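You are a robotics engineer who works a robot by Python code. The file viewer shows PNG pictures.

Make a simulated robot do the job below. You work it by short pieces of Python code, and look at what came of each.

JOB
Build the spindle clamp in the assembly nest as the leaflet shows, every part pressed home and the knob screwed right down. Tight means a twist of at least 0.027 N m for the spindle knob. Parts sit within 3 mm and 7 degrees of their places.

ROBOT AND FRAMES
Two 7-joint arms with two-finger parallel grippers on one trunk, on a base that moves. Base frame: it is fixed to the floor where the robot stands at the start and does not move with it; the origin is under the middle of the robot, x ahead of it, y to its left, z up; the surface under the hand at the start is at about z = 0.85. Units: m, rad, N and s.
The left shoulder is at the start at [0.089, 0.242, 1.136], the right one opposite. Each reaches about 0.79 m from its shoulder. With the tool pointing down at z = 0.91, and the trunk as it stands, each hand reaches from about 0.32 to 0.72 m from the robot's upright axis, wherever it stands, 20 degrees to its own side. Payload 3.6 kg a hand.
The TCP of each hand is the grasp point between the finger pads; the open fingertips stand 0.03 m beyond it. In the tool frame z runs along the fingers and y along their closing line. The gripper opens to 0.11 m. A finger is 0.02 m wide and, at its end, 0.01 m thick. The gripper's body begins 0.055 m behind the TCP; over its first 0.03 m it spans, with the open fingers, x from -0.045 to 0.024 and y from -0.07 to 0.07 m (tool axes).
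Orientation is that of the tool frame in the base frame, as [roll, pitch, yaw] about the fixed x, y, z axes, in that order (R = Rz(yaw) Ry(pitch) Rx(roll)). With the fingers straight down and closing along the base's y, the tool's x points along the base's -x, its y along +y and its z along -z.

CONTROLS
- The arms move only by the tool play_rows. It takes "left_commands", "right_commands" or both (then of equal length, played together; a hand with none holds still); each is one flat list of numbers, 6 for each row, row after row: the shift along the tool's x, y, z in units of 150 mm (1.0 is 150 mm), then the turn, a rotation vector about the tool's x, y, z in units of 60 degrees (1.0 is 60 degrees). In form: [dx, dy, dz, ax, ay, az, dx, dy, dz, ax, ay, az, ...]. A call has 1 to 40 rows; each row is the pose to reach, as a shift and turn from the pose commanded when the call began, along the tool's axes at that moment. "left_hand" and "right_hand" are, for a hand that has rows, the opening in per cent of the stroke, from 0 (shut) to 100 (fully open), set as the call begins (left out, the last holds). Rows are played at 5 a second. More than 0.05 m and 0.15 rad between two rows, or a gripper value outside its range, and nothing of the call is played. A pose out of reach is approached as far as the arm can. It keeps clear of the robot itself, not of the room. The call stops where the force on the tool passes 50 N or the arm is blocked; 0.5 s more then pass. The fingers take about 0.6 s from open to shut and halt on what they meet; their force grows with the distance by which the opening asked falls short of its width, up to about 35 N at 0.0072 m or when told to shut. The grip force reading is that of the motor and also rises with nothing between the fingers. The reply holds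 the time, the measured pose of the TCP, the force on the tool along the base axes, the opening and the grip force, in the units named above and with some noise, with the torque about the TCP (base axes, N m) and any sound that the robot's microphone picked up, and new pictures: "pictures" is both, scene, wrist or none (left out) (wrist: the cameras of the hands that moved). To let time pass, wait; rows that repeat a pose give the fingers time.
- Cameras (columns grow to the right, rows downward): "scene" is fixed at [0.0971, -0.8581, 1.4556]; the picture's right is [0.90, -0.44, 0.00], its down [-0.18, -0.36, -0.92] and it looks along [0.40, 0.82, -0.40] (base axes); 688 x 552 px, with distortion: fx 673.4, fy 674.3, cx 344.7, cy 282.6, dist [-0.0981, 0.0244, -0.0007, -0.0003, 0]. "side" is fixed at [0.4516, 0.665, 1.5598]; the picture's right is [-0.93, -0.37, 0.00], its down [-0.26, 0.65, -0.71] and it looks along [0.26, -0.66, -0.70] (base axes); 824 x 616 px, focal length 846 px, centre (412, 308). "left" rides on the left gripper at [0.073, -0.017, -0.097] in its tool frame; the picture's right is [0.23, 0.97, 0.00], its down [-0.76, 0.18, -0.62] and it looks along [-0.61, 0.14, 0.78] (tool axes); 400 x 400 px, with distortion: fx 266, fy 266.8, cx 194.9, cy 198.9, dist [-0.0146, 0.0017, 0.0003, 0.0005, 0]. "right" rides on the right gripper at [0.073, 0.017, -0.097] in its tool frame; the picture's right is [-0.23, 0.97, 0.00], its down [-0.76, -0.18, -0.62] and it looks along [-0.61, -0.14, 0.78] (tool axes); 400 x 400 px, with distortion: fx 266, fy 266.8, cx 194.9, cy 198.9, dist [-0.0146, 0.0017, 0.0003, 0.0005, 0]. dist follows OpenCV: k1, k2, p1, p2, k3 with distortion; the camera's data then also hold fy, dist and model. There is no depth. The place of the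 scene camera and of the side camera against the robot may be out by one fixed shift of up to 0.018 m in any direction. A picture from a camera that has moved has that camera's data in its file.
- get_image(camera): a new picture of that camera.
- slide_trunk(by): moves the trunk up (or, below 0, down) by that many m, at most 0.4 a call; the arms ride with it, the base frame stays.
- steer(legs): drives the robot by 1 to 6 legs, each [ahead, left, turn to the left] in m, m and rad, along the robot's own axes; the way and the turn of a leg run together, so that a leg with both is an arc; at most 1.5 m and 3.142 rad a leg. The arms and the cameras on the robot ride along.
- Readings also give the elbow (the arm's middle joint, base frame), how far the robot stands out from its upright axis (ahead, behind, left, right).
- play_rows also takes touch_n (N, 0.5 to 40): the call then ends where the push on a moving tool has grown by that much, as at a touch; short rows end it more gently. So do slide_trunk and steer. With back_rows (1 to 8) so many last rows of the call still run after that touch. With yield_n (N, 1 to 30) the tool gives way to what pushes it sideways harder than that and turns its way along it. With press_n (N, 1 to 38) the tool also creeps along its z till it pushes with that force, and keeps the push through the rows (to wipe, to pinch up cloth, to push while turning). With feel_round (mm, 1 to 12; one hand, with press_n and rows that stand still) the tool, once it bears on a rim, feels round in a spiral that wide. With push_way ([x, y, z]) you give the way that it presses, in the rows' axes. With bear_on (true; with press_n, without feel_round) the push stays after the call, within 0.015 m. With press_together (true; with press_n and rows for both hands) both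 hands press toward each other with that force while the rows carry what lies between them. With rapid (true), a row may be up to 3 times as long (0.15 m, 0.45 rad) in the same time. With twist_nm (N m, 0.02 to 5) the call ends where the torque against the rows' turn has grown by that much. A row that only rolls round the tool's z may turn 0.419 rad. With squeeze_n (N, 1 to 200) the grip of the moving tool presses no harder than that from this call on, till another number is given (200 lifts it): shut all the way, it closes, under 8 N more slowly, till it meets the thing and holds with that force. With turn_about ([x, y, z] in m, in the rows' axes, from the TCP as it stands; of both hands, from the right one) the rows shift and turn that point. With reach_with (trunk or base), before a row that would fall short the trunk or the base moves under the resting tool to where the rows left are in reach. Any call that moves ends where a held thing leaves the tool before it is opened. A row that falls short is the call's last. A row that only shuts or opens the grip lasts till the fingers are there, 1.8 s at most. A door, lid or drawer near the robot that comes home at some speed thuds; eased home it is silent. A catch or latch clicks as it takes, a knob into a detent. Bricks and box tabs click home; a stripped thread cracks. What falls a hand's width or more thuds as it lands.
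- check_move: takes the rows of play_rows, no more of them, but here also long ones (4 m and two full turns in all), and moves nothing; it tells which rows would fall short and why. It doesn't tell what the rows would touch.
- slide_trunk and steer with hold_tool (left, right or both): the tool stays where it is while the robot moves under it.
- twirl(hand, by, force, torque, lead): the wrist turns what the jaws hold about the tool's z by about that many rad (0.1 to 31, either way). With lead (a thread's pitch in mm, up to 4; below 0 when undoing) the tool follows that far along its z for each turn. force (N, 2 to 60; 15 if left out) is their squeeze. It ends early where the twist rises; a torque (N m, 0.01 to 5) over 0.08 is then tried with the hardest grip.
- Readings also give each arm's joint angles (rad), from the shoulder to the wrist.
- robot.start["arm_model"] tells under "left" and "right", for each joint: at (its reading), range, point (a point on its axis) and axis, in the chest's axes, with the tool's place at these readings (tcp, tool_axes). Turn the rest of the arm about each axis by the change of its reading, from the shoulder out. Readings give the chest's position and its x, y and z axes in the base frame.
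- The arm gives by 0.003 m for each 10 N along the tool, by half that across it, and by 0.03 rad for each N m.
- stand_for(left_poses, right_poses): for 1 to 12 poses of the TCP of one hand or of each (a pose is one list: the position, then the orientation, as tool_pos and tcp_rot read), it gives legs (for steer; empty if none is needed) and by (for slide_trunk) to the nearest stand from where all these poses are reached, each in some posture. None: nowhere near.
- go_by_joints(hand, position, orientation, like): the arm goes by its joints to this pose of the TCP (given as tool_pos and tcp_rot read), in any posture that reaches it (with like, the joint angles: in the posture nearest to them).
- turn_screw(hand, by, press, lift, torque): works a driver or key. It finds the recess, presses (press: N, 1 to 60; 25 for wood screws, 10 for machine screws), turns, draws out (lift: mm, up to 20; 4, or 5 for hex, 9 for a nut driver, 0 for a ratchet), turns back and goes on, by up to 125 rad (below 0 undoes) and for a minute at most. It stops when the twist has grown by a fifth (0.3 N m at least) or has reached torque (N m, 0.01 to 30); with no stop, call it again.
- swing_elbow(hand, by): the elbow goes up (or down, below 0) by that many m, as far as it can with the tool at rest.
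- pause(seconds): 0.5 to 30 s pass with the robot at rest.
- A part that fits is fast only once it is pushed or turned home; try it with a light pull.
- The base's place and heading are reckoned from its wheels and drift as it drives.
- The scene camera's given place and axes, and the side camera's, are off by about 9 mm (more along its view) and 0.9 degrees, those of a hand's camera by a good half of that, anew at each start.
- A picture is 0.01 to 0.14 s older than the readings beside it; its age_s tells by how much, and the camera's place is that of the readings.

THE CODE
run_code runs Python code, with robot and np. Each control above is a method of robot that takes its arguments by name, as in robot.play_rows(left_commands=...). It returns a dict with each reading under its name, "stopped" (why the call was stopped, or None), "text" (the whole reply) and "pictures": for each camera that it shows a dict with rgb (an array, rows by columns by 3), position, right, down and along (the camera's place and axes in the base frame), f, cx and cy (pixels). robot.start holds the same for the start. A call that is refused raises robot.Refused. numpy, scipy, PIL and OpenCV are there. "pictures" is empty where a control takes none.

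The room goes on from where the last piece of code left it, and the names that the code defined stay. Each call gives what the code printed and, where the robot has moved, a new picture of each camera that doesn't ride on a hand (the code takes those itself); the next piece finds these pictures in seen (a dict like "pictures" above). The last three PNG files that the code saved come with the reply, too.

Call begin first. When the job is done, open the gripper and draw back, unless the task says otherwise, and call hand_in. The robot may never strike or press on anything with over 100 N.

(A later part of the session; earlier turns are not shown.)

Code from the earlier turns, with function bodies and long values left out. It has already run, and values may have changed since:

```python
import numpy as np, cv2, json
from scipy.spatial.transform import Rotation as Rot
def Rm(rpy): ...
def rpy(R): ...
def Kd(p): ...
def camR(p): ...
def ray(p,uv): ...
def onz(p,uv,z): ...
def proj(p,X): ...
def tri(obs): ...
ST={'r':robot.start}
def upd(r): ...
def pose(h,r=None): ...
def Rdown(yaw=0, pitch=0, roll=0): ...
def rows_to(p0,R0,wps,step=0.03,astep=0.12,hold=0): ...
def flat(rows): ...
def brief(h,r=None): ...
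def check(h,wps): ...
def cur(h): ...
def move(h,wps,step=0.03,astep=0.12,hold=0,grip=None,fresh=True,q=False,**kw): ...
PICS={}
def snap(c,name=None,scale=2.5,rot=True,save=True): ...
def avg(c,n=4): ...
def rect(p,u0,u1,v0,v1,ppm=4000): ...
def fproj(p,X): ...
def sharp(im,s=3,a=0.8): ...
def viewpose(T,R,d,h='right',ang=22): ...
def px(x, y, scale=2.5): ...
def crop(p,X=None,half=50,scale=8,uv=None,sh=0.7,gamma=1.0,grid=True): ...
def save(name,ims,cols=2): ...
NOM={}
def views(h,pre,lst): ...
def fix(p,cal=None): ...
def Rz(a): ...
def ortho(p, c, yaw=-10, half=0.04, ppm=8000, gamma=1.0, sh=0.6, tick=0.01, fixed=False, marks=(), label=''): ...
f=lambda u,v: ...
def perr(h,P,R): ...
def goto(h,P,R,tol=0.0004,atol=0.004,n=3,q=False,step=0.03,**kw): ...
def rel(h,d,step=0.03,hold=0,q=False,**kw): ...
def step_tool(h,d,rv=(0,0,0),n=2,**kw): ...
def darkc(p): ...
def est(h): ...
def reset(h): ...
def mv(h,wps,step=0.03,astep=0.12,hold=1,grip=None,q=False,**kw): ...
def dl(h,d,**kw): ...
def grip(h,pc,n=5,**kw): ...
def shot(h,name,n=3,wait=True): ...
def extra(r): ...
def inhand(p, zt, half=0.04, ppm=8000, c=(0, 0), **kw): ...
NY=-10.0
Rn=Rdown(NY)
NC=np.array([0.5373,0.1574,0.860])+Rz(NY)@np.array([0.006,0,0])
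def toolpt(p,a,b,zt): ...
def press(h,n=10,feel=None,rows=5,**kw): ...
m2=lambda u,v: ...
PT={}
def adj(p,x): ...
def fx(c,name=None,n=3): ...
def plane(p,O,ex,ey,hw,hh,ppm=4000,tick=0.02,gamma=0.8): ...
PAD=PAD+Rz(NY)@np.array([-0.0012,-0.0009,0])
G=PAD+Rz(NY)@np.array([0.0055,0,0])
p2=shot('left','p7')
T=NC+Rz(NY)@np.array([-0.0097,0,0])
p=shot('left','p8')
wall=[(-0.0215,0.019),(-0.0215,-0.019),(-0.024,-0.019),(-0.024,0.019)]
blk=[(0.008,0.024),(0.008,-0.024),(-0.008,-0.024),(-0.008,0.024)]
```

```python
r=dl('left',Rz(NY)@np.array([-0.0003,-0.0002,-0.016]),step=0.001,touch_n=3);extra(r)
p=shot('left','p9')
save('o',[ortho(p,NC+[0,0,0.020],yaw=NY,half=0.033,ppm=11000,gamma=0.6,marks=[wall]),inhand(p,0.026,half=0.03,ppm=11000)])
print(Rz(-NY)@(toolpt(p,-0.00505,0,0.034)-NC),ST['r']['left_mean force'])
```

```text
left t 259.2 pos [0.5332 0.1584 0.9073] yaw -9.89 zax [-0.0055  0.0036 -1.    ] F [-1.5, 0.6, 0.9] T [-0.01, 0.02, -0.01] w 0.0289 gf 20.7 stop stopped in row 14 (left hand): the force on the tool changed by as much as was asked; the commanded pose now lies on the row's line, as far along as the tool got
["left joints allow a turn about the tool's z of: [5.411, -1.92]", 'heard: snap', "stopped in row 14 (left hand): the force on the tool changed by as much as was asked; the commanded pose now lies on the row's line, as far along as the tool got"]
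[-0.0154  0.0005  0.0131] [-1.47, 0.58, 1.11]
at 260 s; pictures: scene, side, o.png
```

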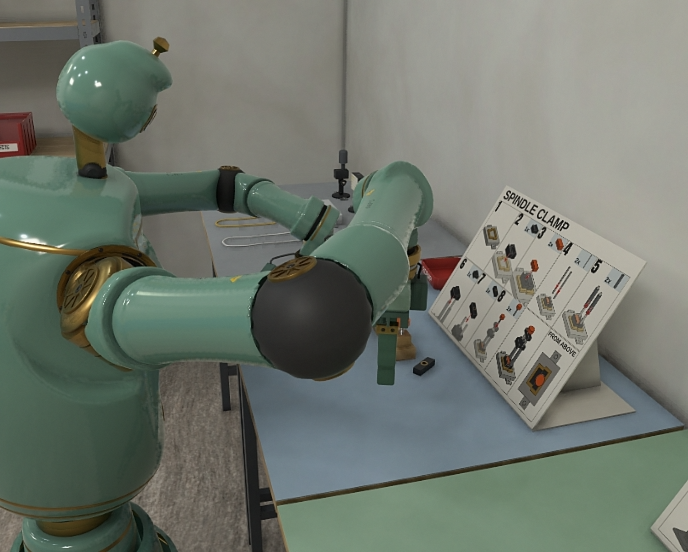

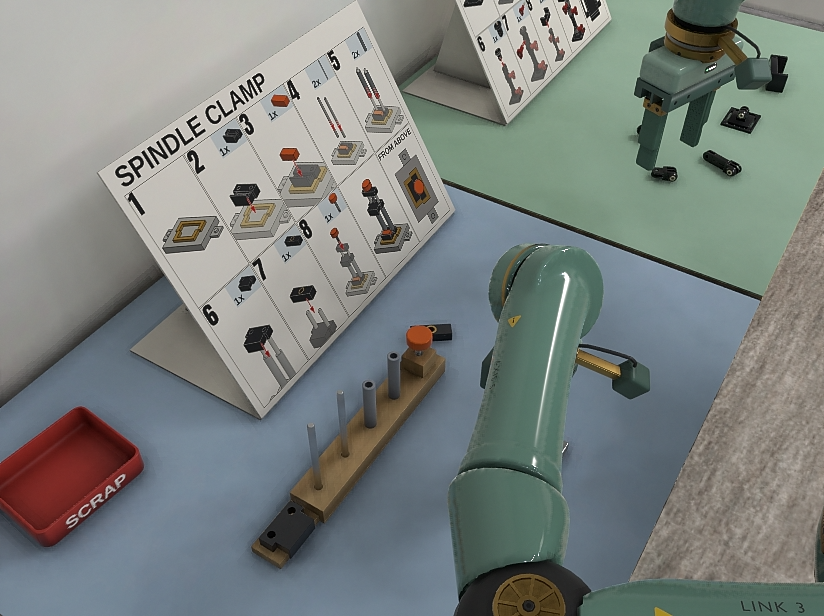

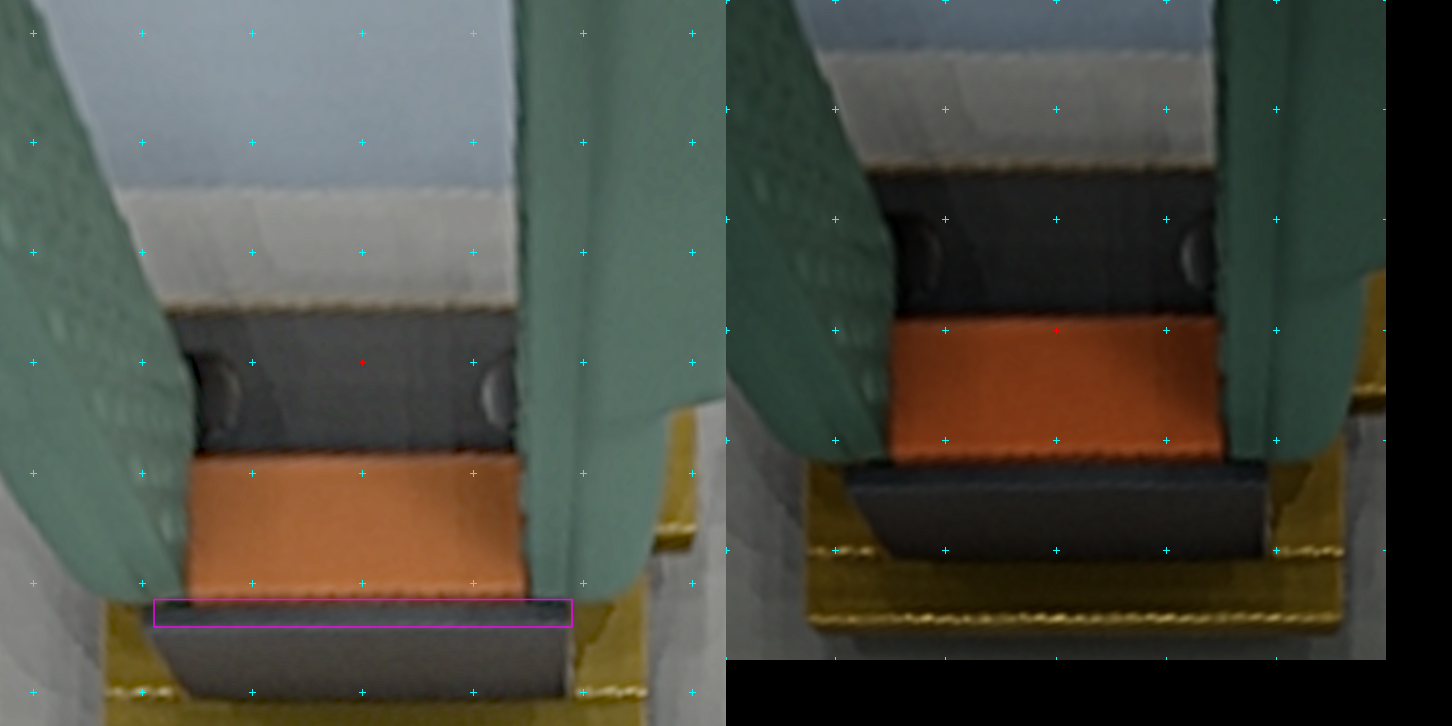

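```python
r=press('left',8,rows=6)
r=dl('left',(0,0,0.005),step=0.0007,touch_n=5);extra(r)
upd(robot.pause(seconds=0.5));print(ST['r']['left_mean force'])
```

```text
left t 261.1 pos [0.5331 0.1583 0.9073] yaw -9.89 zax [-0.0051  0.0056 -1.    ] F [-0.9, 3.4, 4.9] T [0.08, 0.06, 0.01] w 0.0289 gf 20.7 stop None
["left joints allow a turn about the tool's z of: [5.411, -1.92]"]
left t 263.5 pos [0.533  0.1585 0.9076] yaw -9.89 zax [-0.0035  0.0032 -1.    ] F [0.2, 1.0, 0.4] T [0.0, 0.0, -0.03] w 0.0289 gf 20.5 stop stopped in row 9 (left hand): the force on the tool changed by as much as was asked; the commanded pose now lies on the row's line, as far along as the tool got
["left joints allow a turn about the tool's z of: [5.411, -1.92]", 'heard: pop', "stopped in row 9 (left hand): the force on the tool changed by as much as was asked; the commanded pose now lies on the row's line, as far along as the tool got"]
[0.33, -0.15, 0.2]
at 264 s; pictures: scene, side
```

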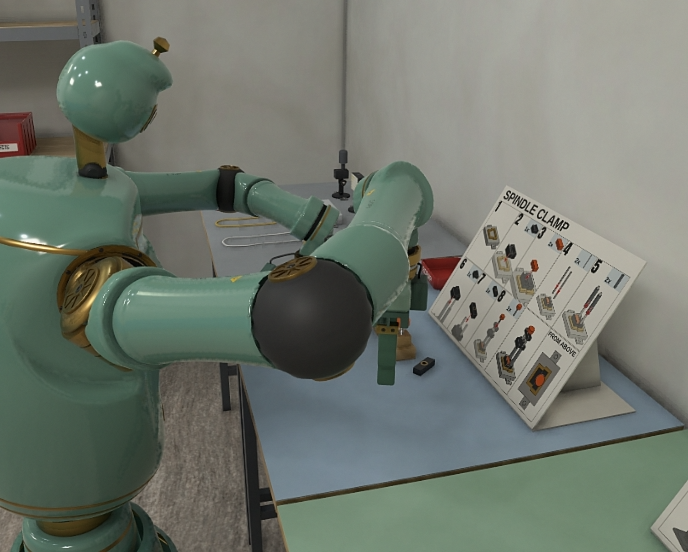

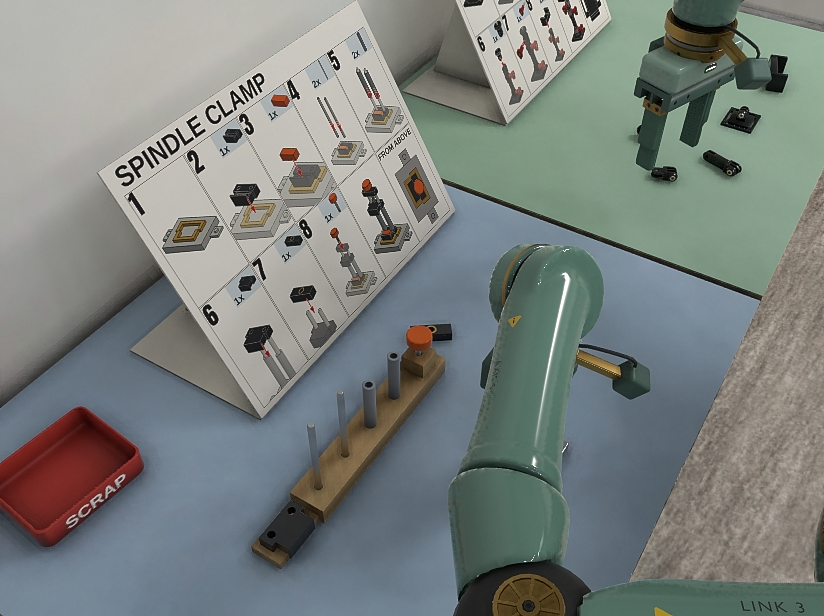

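```python
r=dl('left',(0,0,-0.006),step=0.0007,touch_n=4);extra(r)
r=press('left',10,rows=10)
upd(robot.pause(seconds=0.5));print(ST['r']['left_mean force']);extra(ST['r'])
```

```text
left t 265.6 pos [0.5329 0.1582 0.9071] yaw -9.89 zax [-0.0035  0.0032 -1.    ] F [-0.7, 0.1, 0.9] T [-0.01, 0.0, -0.03] w 0.0289 gf 21.2 stop stopped in row 5 (left hand): the force on the tool changed by as much as was asked; the commanded pose now lies on the row's line, as far along as the tool got
["left joints allow a turn about the tool's z of: [5.411, -1.92]", "stopped in row 5 (left hand): the force on the tool changed by as much as was asked; the commanded pose now lies on the row's line, as far along as the tool got"]
left t 267.9 pos [0.5329 0.1582 0.9068] yaw -9.89 zax [-0.0037  0.0023 -1.    ] F [0.2, 2.3, 8.7] T [0.01, 0.05, 0.01] w 0.0289 gf 21.5 stop None
["left joints allow a turn about the tool's z of: [5.411, -1.92]"]
[-0.44, 1.15, 9.54]
[]
at 268 s; pictures: scene, side
```

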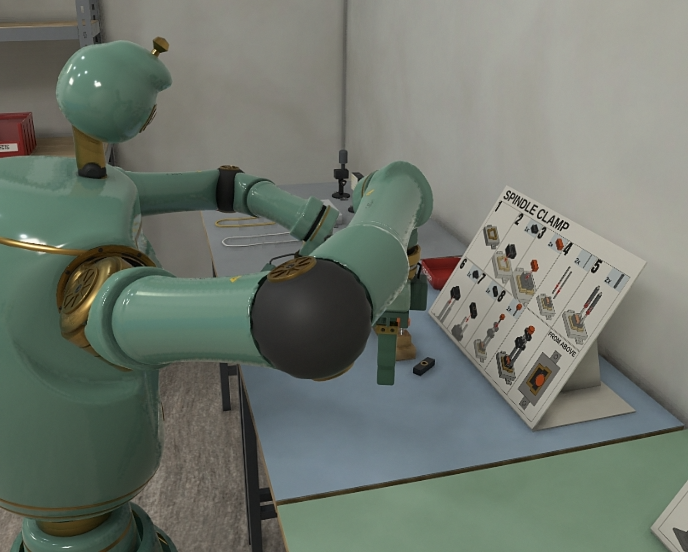

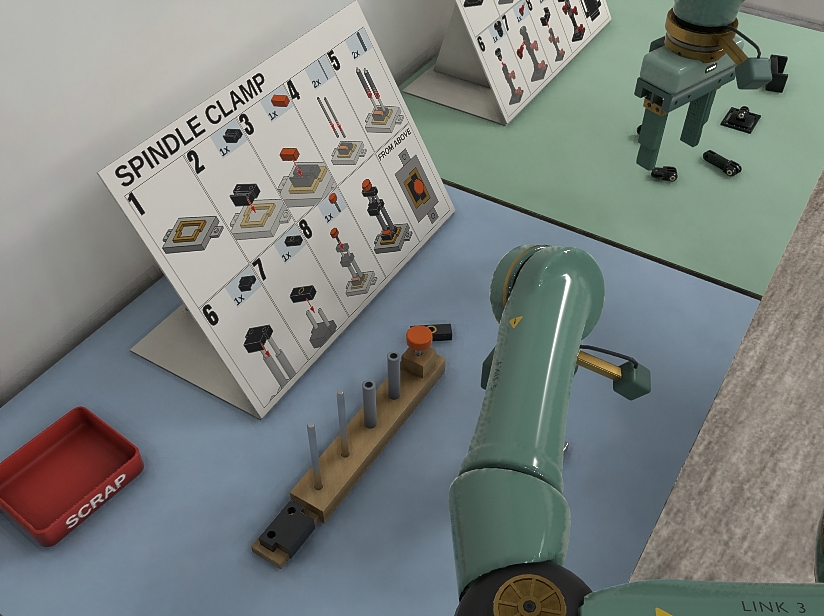

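```python
pa=shot('left','q0')
r=dl('left',(0,0,0.002),step=0.001);extra(r)
upd(robot.pause(seconds=0.6));print(ST['r']['left_mean force'])
r=dl('left',(0,0,0.004),step=0.0005,touch_n=2);extra(r)
p=shot('left','q1');print(ST['r']['left_mean force'])
save('o',[inhand(q,0.026,half=0.033,ppm=11000,gamma=0.6) for q in(pa,p)])
```

```text
left t 269.5 pos [0.5336 0.1579 0.9062] yaw -9.83 zax [-0.0043  0.0044 -1.    ] F [-0.5, -0.2, 3.6] T [0.04, 0.05, -0.02] w 0.0289 gf 21.0 stop None
["left joints allow a turn about the tool's z of: [5.411, -1.92]"]
[-0.5, 0.37, 3.58]
left t 272.1 pos [0.5328 0.1582 0.9084] yaw -9.83 zax [-0.003   0.0062 -1.    ] F [0.1, 1.0, -0.3] T [0.04, 0.0, 0.0] w 0.0289 gf 20.6 stop None
["left joints allow a turn about the tool's z of: [5.411, -1.92]"]
[0.38, 0.84, -0.09]
at 273 s; pictures: scene, side, o.png
```

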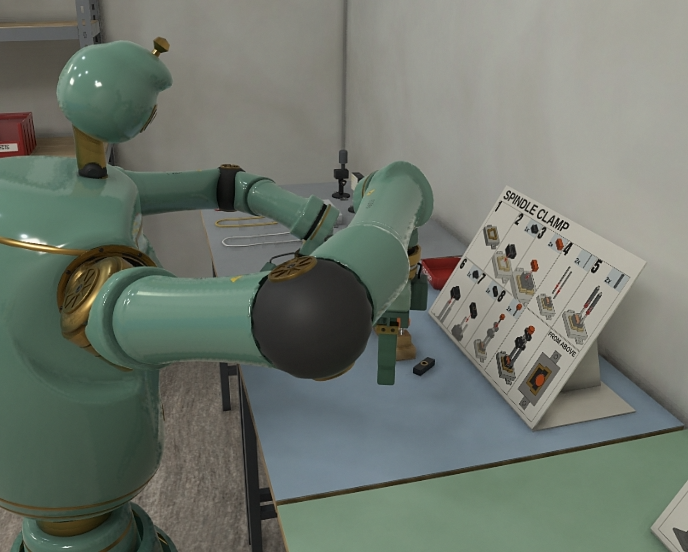

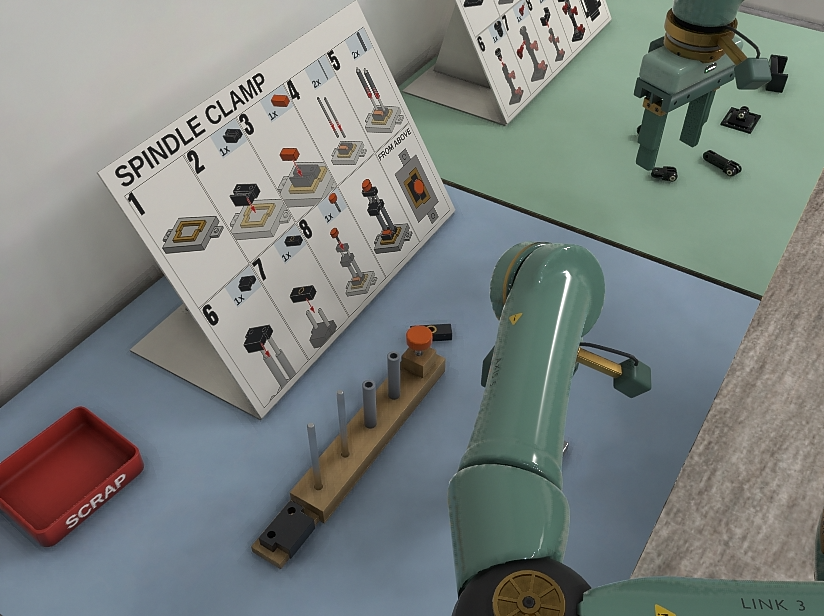

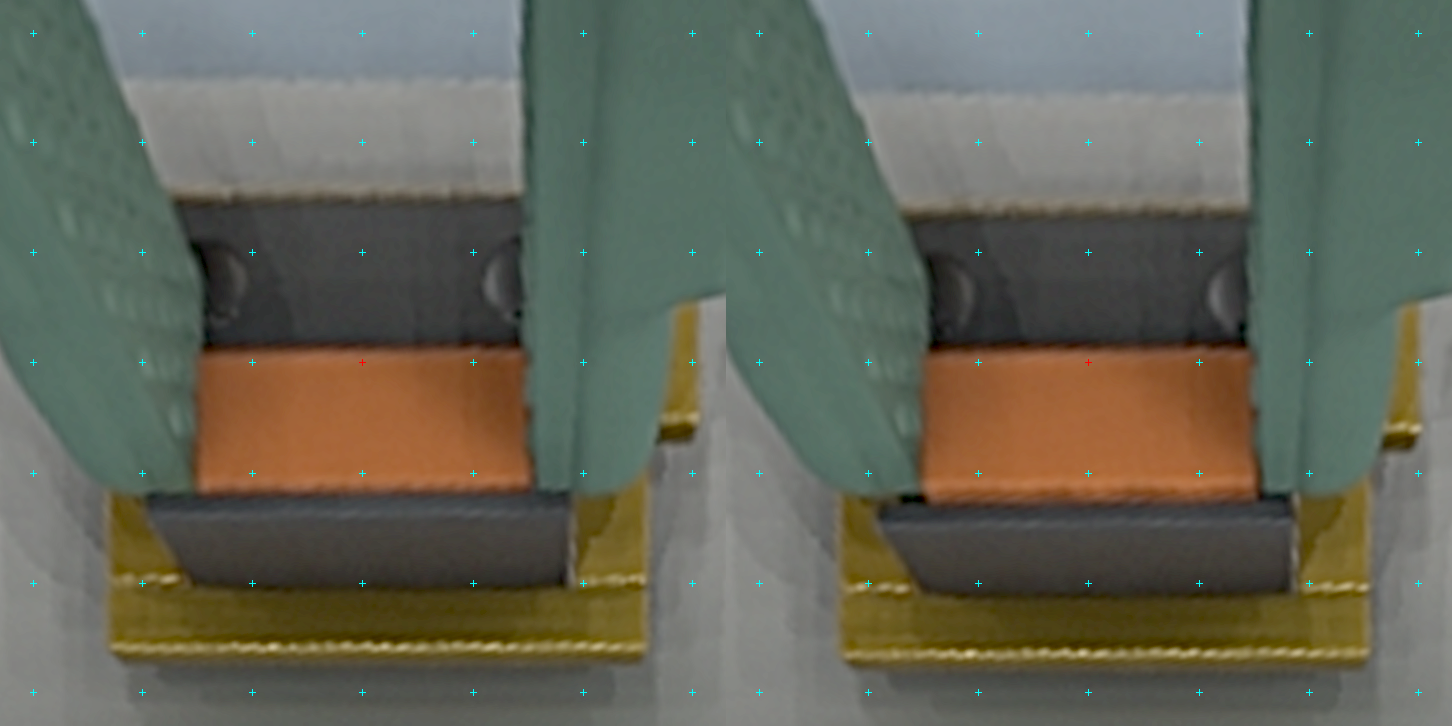

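```python
r=dl('left',(0,0,0.014),step=0.002,touch_n=2.5);extra(r)
upd(robot.pause(seconds=1.0))
r=dl('left',(0,0,-0.02),step=0.001,touch_n=3.5);extra(r)
upd(robot.pause(seconds=0.5));print(ST['r']['left_mean force']);extra(ST['r'])
```

```text
left t 274.6 pos [0.5324 0.158  0.9233] yaw -9.83 zax [-0.0043  0.0044 -1.    ] F [-0.6, 0.0, -0.5] T [-0.02, -0.01, -0.01] w 0.0289 gf 20.2 stop None
["left joints allow a turn about the tool's z of: [5.411, -1.92]"]
left t 279.8 pos [0.5339 0.1596 0.9072] yaw -9.83 zax [-0.0043  0.0044 -1.    ] F [-1.1, 0.6, 1.8] T [0.06, 0.03, -0.01] w 0.0289 gf 21.0 stop stopped in row 19 (left hand): the force on the tool changed by as much as was asked; the commanded pose now lies on the row's line, as far along as the tool got
["left joints allow a turn about the tool's z of: [5.411, -1.92]", 'heard: snap', "stopped in row 19 (left hand): the force on the tool changed by as much as was asked; the commanded pose now lies on the row's line, as far along as the tool got"]
[-1.17, 1.22, 2.3]
[]
at 280 s; pictures: scene, side
```

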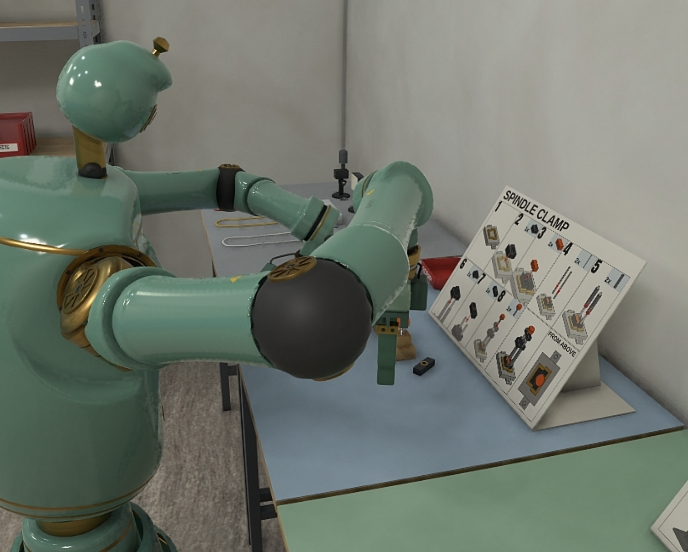

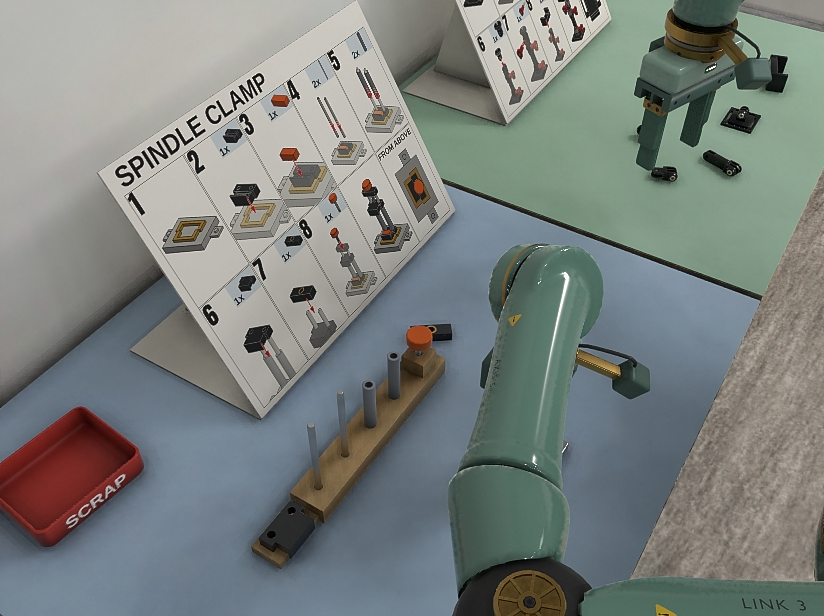

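```python
r=grip('left',36);extra(r)
r=dl('left',(0,0,0.022),step=0.006);extra(r)
r=dl('left',(0.004,0,0.0),grip=60);extra(r)
p=shot('left','q2')
save('o',[ortho(p,NC+[0,0,0.015],yaw=NY,half=0.035,ppm=10000,gamma=0.6)])
```

```text
left t 281.7 pos [0.5345 0.1571 0.9074] yaw -9.83 zax [-0.0043  0.0044 -1.    ] F [-0.4, 0.9, -0.4] T [0.0, -0.03, -0.01] w 0.04 gf 0.0 stop None
["left joints allow a turn about the tool's z of: [5.411, -1.92]"]
left t 282.8 pos [0.5329 0.1576 0.9289] yaw -9.83 zax [-0.0043  0.0044 -1.    ] F [0.2, 0.5, -0.6] T [0.01, 0.01, 0.0] w 0.04 gf 0.1 stop None
["left joints allow a turn about the tool's z of: [5.411, -1.92]"]
left t 283.7 pos [0.5372 0.1582 0.9276] yaw -9.83 zax [-0.0043  0.0044 -1.    ] F [-1.1, 0.5, 0.3] T [-0.02, -0.02, -0.01] w 0.0661 gf 0.0 stop None
["left joints allow a turn about the tool's z of: [5.411, -1.92]"]
at 284 s; pictures: scene, side, o.png
```

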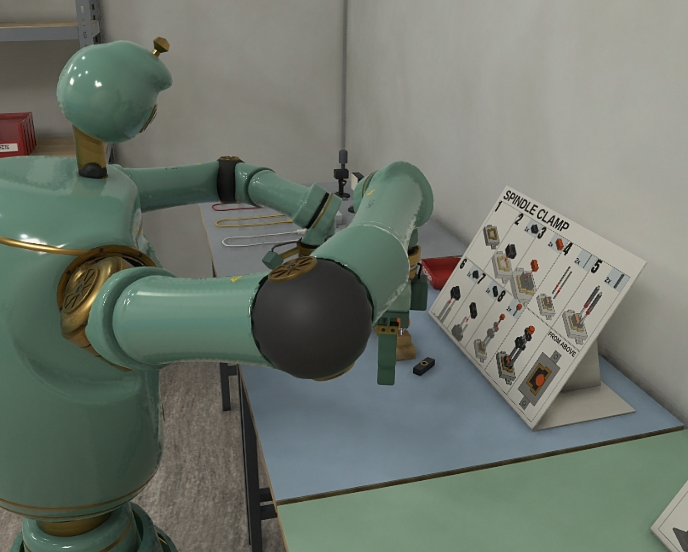

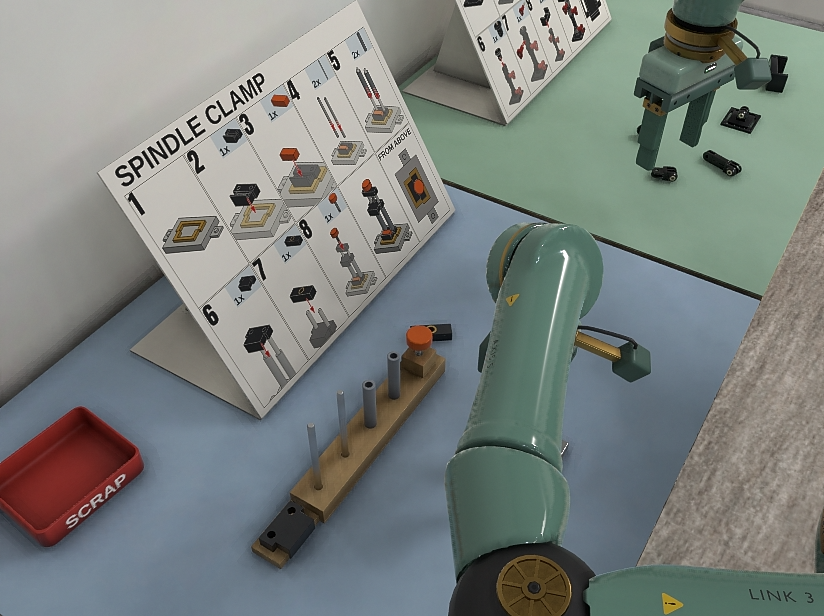

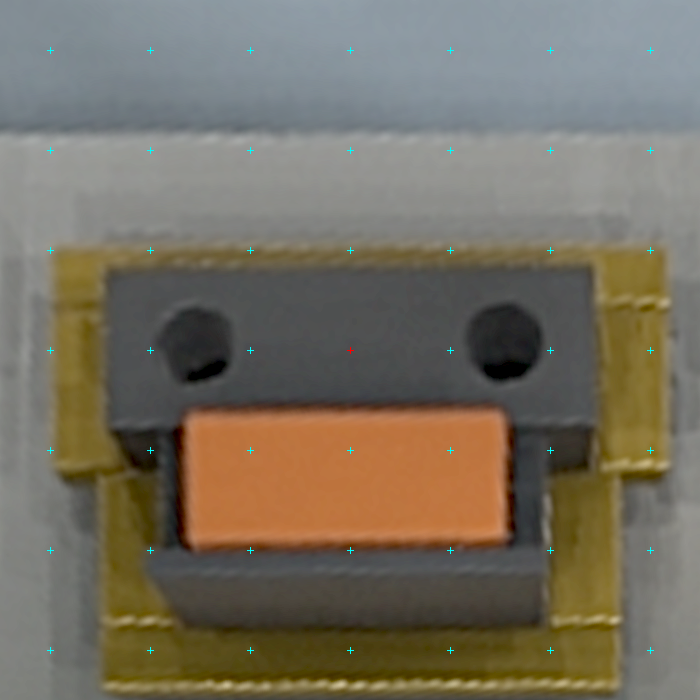

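```python
R1=PT['rod1']
wp=[((0.56,0.18,1.03),Rn),((R1[0],R1[1],1.03),Rn)]
print(check('left',wp+[((R1[0],R1[1],0.96),Rn)]))
mv('left',wp,grip=24)
mv('left',((R1[0],R1[1],1.01),Rn))
p=shot('left','r0')
save('o',[ortho(p,R1,yaw=NY,half=0.02,ppm=16000,marks=[(0,0,0.003)]),cv2.resize(p['rgb'],(640,640),interpolation=cv2.INTER_CUBIC)])
print(Rz(-NY)@(toolpt(p,0,0,0.04)-R1))
```

```text
every row is in reach
left t 286.6 pos [0.7031 0.264  1.0288] yaw -10.06 zax [-0.0015  0.0029 -1.    ] F [-0.1, 0.7, -0.1] T [0.0, -0.02, 0.0] w 0.0258 gf 0.0 stop None
left t 287.6 pos [0.7044 0.2653 1.0093] yaw -10.06 zax [ 0.0005  0.0026 -1.    ] F [0.5, 0.8, -0.6] T [0.0, 0.02, -0.01] w 0.0258 gf 0.0 stop None
[0.0007 0.0004 0.0003]
at 288 s; pictures: scene, side, o.png
```

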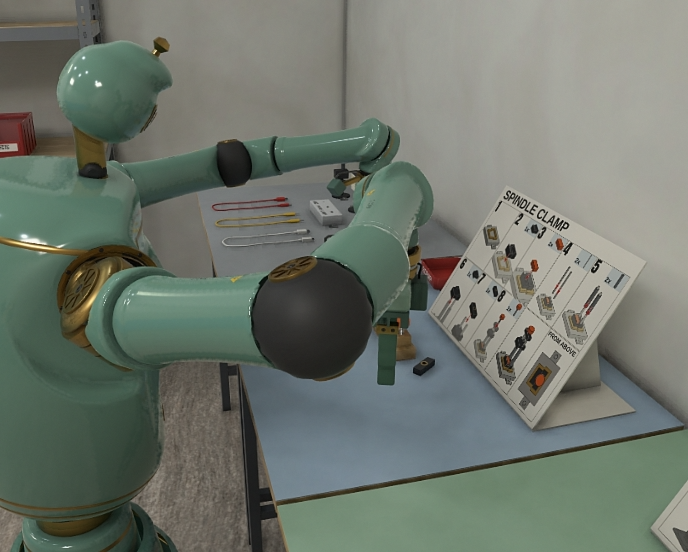

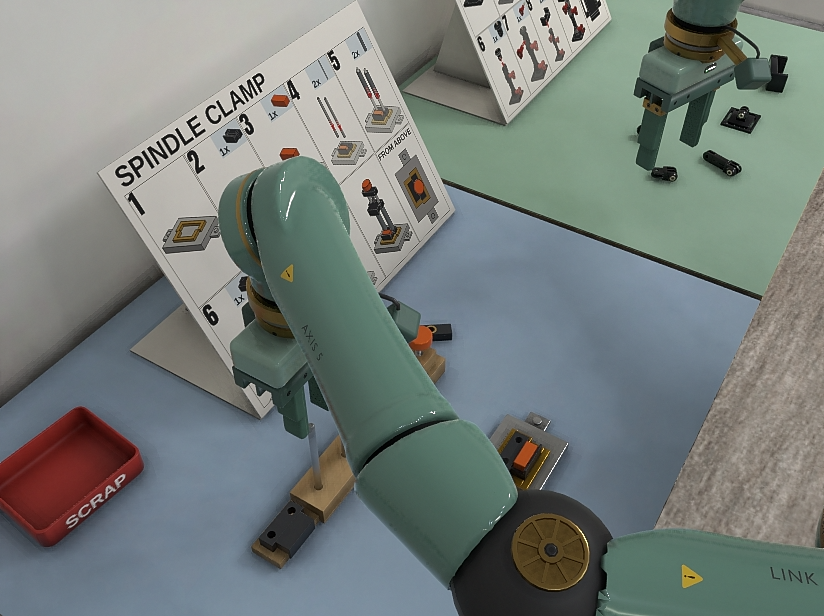

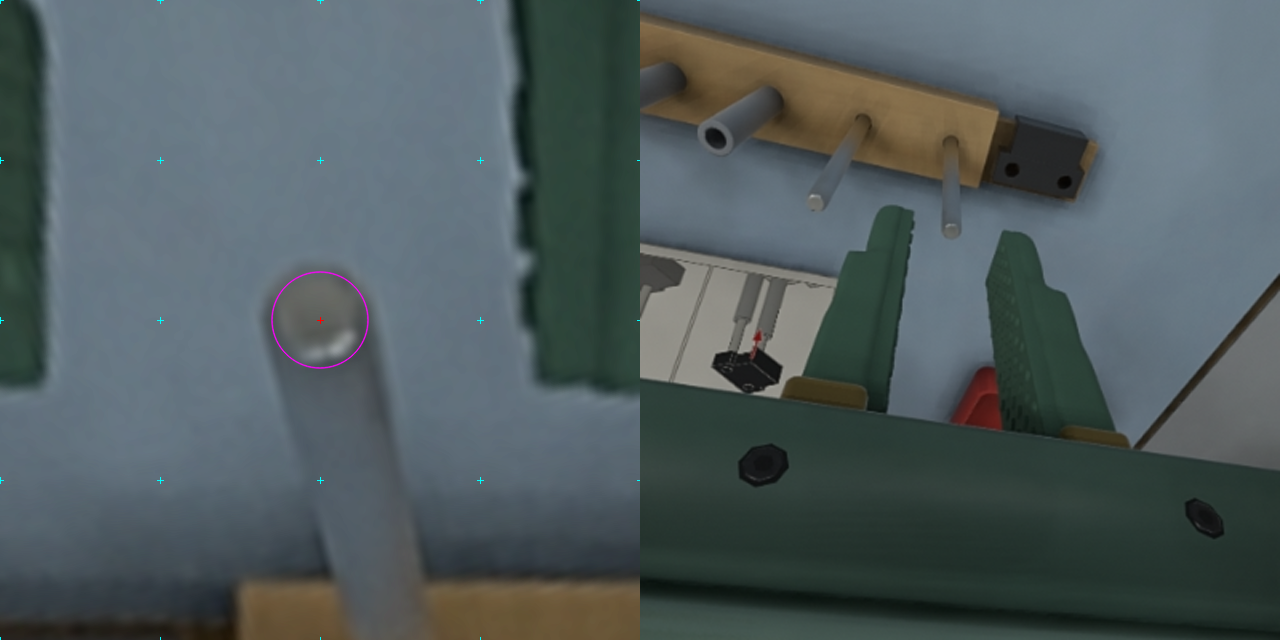

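```python
G=R1+Rz(NY)@np.array([0.0002,0.0003,0])
r=mv('left',((G[0],G[1],0.96),Rn),step=0.006,touch_n=3)
grip('left',0,n=6,squeeze_n=32)
p=shot('left','r1');print(ST['r']['left_mean force'])
r=dl('left',(0,0,0.035),step=0.003,touch_n=5);extra(r)
p2=shot('left','r2');print(ST['r']['left_mean force'])
save('o',[cv2.resize(q['rgb'][:280],(1000,700),interpolation=cv2.INTER_CUBIC) for q in(p,p2)],1)
```

```text
left t 290.4 pos [0.703  0.2637 0.9592] yaw -10.06 zax [ 0.0005  0.0026 -1.    ] F [-0.4, 0.2, -0.1] T [0.01, 0.03, -0.01] w 0.0258 gf 0.0 stop None
left t 292.1 pos [0.7035 0.2636 0.9596] yaw -10.06 zax [-0.0015  0.0029 -1.    ] F [0.3, 0.0, 0.0] T [0.0, -0.02, 0.02] w 0.0058 gf 35.0 stop None
[-0.09, -0.25, -0.18]
left t 295.3 pos [0.7038 0.2649 0.9949] yaw -10.06 zax [-0.0015  0.0029 -1.    ] F [-0.2, 0.0, 0.0] T [0.01, 0.0, -0.03] w 0.0058 gf 35.4 stop None
["left joints allow a turn about the tool's z of: [4.712, -2.269]"]
[0.21, -0.26, -0.3]
at 296 s; pictures: scene, side, o.png
```

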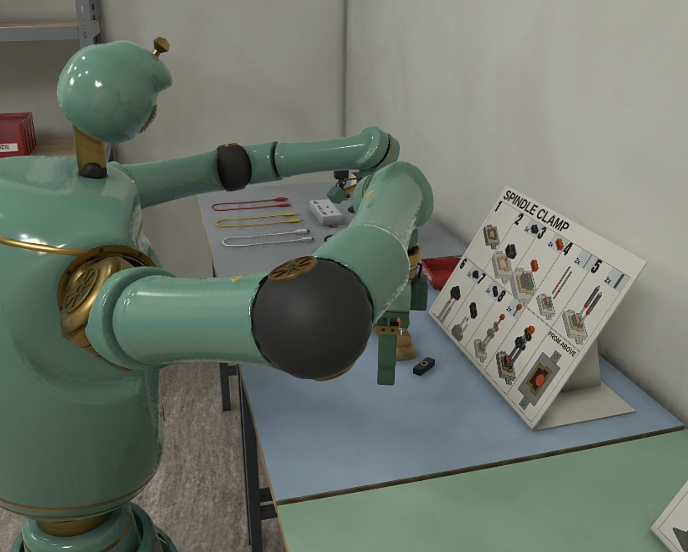

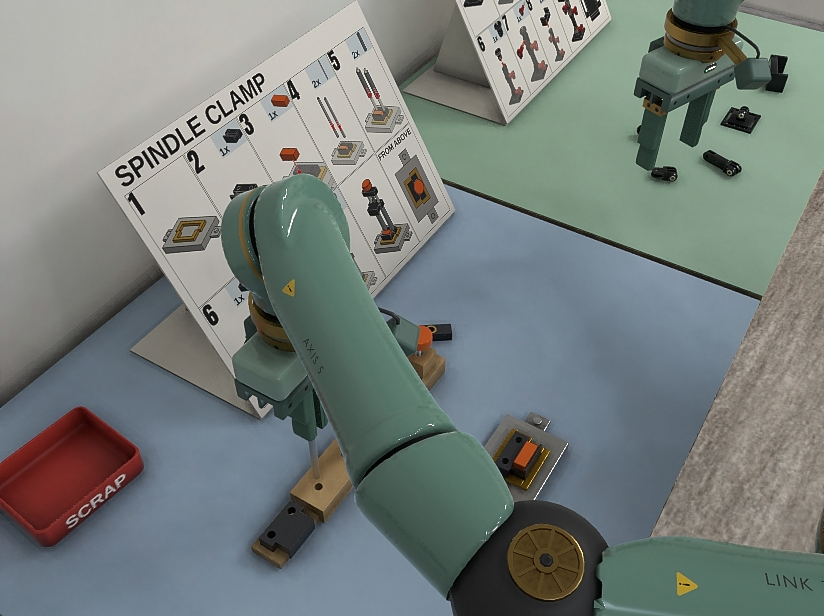

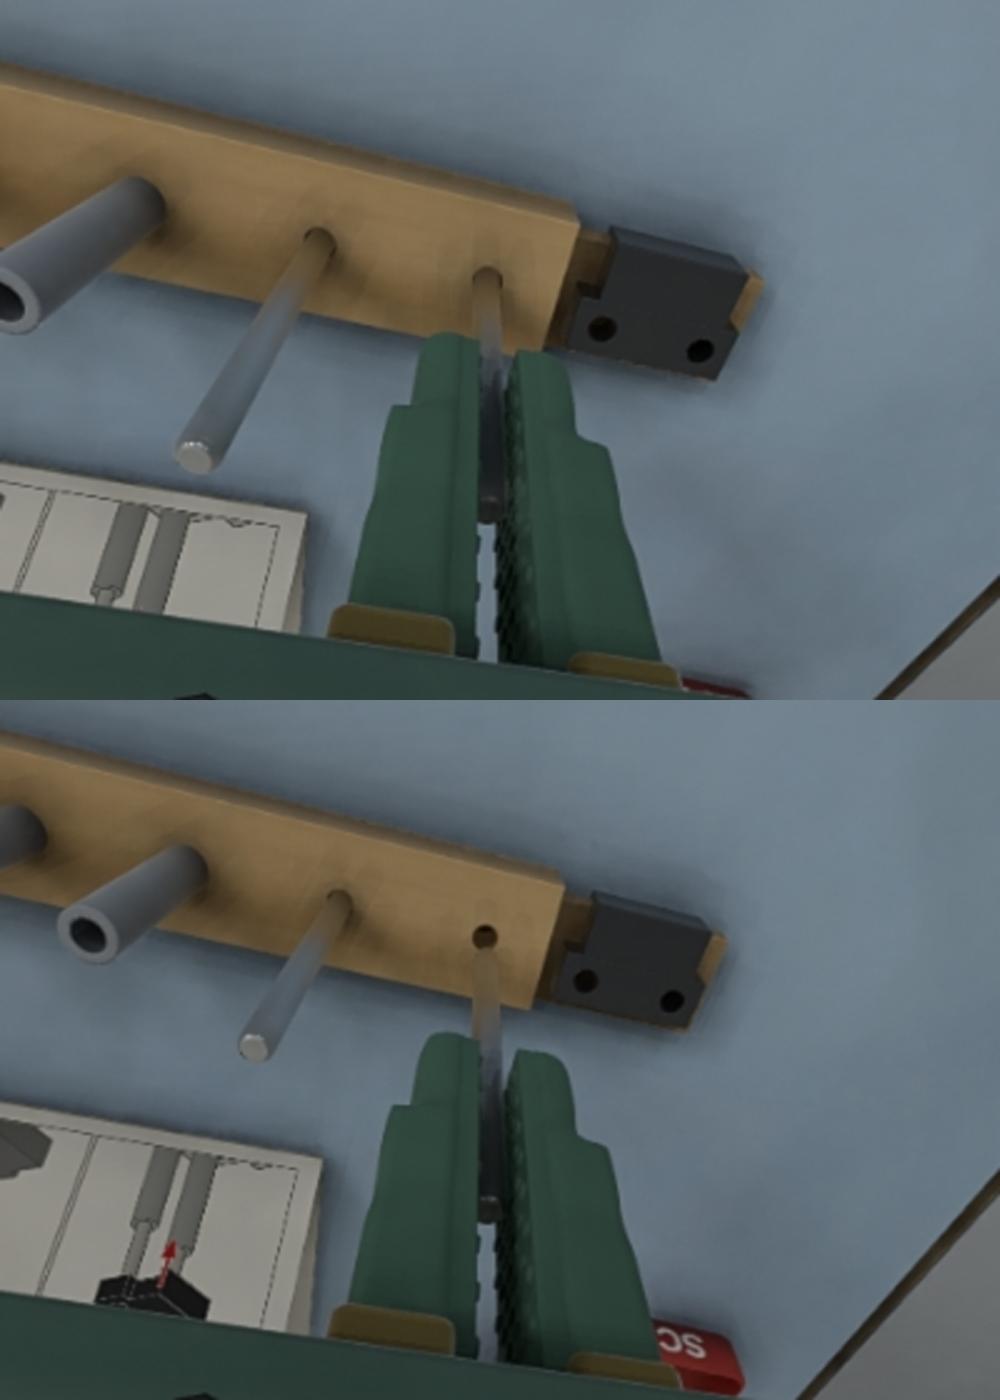

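```python
def tray(p,uv):
    q=dict(p);q['tool']=(np.zeros(3),np.eye(3));return ray(fix(q),uv)
def at_z(p,uv,zt):
    o,v=tray(p,uv);X=o+v*(zt-o[2])/v[2];return np.array([-X[0],X[1],X[2]])
def at_a(p,uv,a):
    o,v=tray(p,uv);X=o+v*(-a-o[0])/v[0];return np.array([-X[0],X[1],X[2]])
g=lambda u,v:((u+0.5)/2.5-0.5,(v+0.5)/2.5-0.5)
print('at rack level',at_z(PICS['r1'],g(487,281),0.96-0.876),'top',at_z(PICS['r1'],g(490,511),-0.01))
print('tip',at_a(PICS['r2'],g(485,250),-0.0025))
def obs_pose(T,az,el,d,spin=0,h='right',ang=20):
    # camera sees T along the way (az,el); spin turns the hand about that way (0: camera under/behind the hand)
    v=np.array([np.cos(np.radians(el))*np.cos(np.radians(az)),np.cos(np.radians(el))*np.sin(np.radians(az)),-np.sin(np.radians(el))])
    R=Rdown(az,90-el-ang);R=Rot.from_rotvec(v*np.radians(spin)).as_matrix()@R
    return viewpose(np.array(T),R,d,h,ang),R
for az,el,spin in[(80,25,0),(80,25,45),(80,25,90),(80,25,-45),(80,25,-90),(80,25,135),(80,25,180),(65,25,0),(65,25,90)]:
    P,R=obs_pose(NC+[0,0,0.03],az,el,0.22,spin)
    print(az,el,spin,P,'cam',P+R@NOM['right'][0],check('right',[(P+[0,-0.05,0.05],R),(P,R)])[:150])
```

```text
at rack level [-0.0015 -0.0003  0.084 ] top [-0.0001  0.0007 -0.01  ]
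tip [-0.0025 -0.0012  0.1051]
80 25 0 [0.5289 0.0785 0.966 ] cam [ 0.4919 -0.0365  0.983 ] right hand would fall short: row 5, 6, 7 (row 5: joint 7 at its end (1 is at the shoulder); short by 0.02 m and 0.157 rad; another posture of the arm 
80 25 45 [0.553 0.07  0.957] cam [ 0.4978 -0.0324  0.9939] right hand would fall short: row 4, 5 (row 4: joint 7 at its end (1 is at the shoulder); short by 0.045 m and 0.297 rad; another posture of the arm re
80 25 90 [0.5618 0.0577 0.9344] cam [ 0.5102 -0.0325  0.9983] every row is in reach
80 25 -45 [0.5036 0.0783 0.9562] cam [ 0.4957 -0.0424  0.972 ] right hand would fall short: row 4, 5, 6, 7 (row 4: joint 4 at its end (1 is at the shoulder); short by 0.027 m and 0.314 rad; another posture of the 
80 25 -90 [0.4919 0.0695 0.9334] cam [ 0.5072 -0.0466  0.9673] right hand would fall short: row 8 (row 8: joint 4 at its end (1 is at the shoulder); short by 0.003 m and 0.052 rad; another posture of the arm reach
80 25 135 [0.5501 0.049  0.9116] cam [ 0.5216 -0.0367  0.9936] every row is in reach
80 25 180 [0.5249 0.0488 0.9018] cam [ 0.5255 -0.0426  0.9825] every row is in reach
65 25 0 [0.5092 0.0849 0.966 ] cam [ 0.4437 -0.0166  0.983 ] every row is in reach
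65 25 90 [0.5356 0.0563 0.9344] cam [ 0.4624 -0.0175  0.9983] every row is in reach
at 296 s; pictures: scene, side
```

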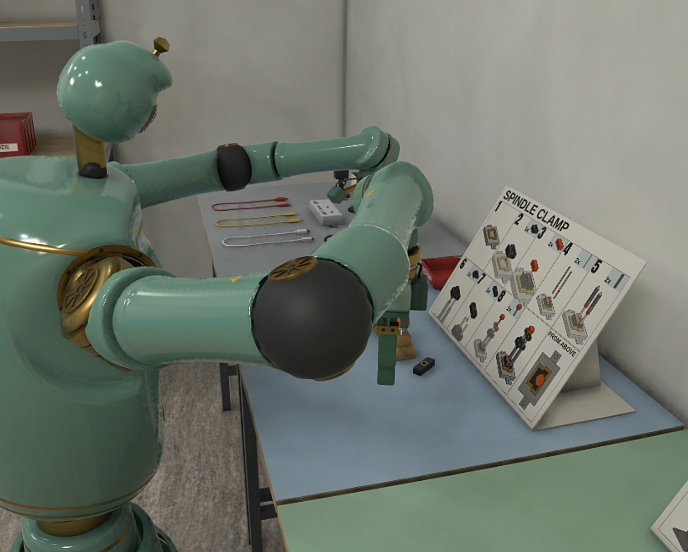

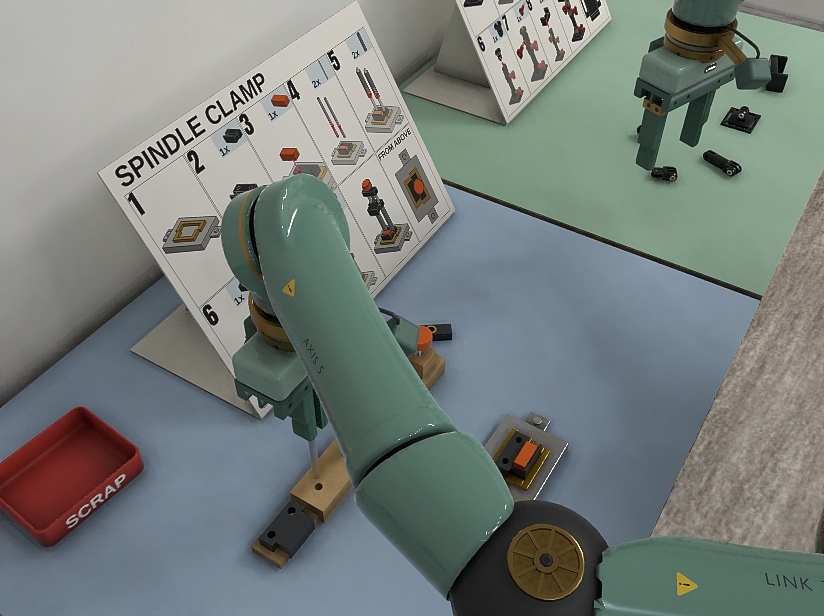

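```python
HL=NC+Rz(NY)@np.array([0,0.0153,0.0165]);HR=NC+Rz(NY)@np.array([0,-0.0153,0.0165])
PO,RO=obs_pose(NC+[0,0,0.04],72,22,0.26,0,ang=22)
wp=[(PO+[0,-0.08,0.04],RO),(PO,RO)]
t=check('right',wp);print(PO,t)
if 'every' in t:
    mv('right',wp,grip=100)
    print(ST['r']['right_elbow'])
    dl('left',(0,0,0.03))
    mv('left',[((0.62,0.25,1.03),Rn),((HL[0],HL[1]+0.02,1.02),Rn)])
    p=shot('right','ob0');save('o',cv2.resize(p['rgb'][::-1,::-1],(1000,1000),interpolation=cv2.INTER_CUBIC))
```

```text
[0.5023 0.0429 0.9825] right hand would fall short: row 4, 5, 6 (row 4: joint 7 at its end (1 is at the shoulder); short by 0.008 m and 0.087 rad; another posture of the arm reaches the last pose; with reach_with the robot looks for a place from which the rows are in reach)
at 296 s; pictures: scene, side
```

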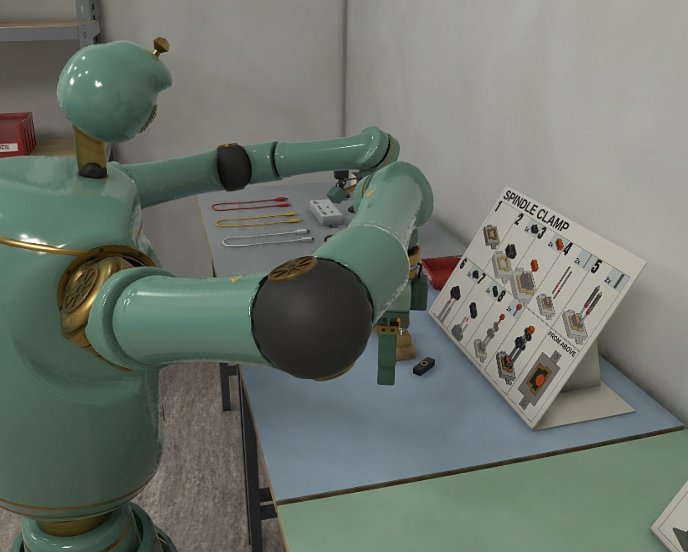

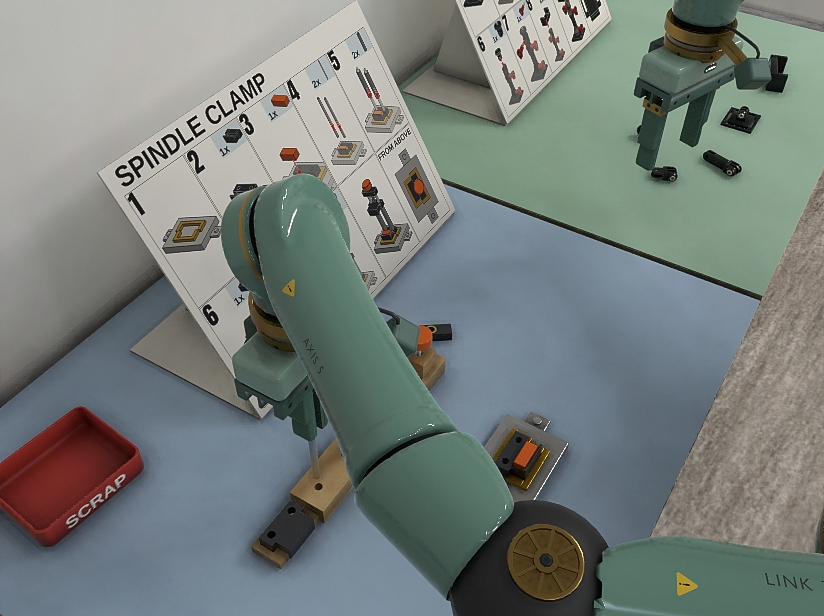

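```python
PO,RO=obs_pose(NC+[0,0,0.06],80,20,0.24,90,ang=17)
wp=[(PO+[-0.02,-0.1,0.06],RO),(PO,RO)]
t=check('right',wp);print(PO,RO,PO+RO@NOM['right'][0],t)
if 'every' in t:
    mv('right',wp,grip=0,squeeze_n=20)
    print(ST['r']['right_elbow'])
    dl('left',(0,0,0.03))
    mv('left',[((0.62,0.25,1.03),Rn),((HL[0],HL[1]+0.02,1.02),Rn)])
    p=shot('right','ob0');save('o',cv2.resize(np.rot90(p['rgb'],1),(1000,1000),interpolation=cv2.INTER_CUBIC))
```

```text
[0.5636 0.0334 0.9651] [[-0.9895  0.0594 -0.1319]
 [-0.1045  0.3368  0.9358]
 [ 0.1     0.9397 -0.3271]] [ 0.5055 -0.059   1.0195] every row is in reach
right t 299.8 pos [0.5642 0.0346 0.9654] yaw -9.23 zax [-0.1332  0.9344 -0.3302] F [0.3, 0.2, 0.5] T [0.02, 0.0, 0.02] w 0.0002 gf 12.4 stop None
[0.373, -0.3273, 0.9844]
left t 300.6 pos [0.7052 0.2655 1.0246] yaw -10.06 zax [-0.0015  0.0029 -1.    ] F [0.1, -0.2, -0.3] T [0.0, 0.04, -0.01] w 0.0058 gf 34.7 stop None
left t 302.6 pos [0.5443 0.1908 1.019 ] yaw -10.06 zax [-0.0015  0.0029 -1.    ] F [-0.1, 0.0, -0.1] T [0.01, 0.04, -0.01] w 0.0058 gf 35.1 stop None
at 303 s; pictures: scene, side, o.png
```

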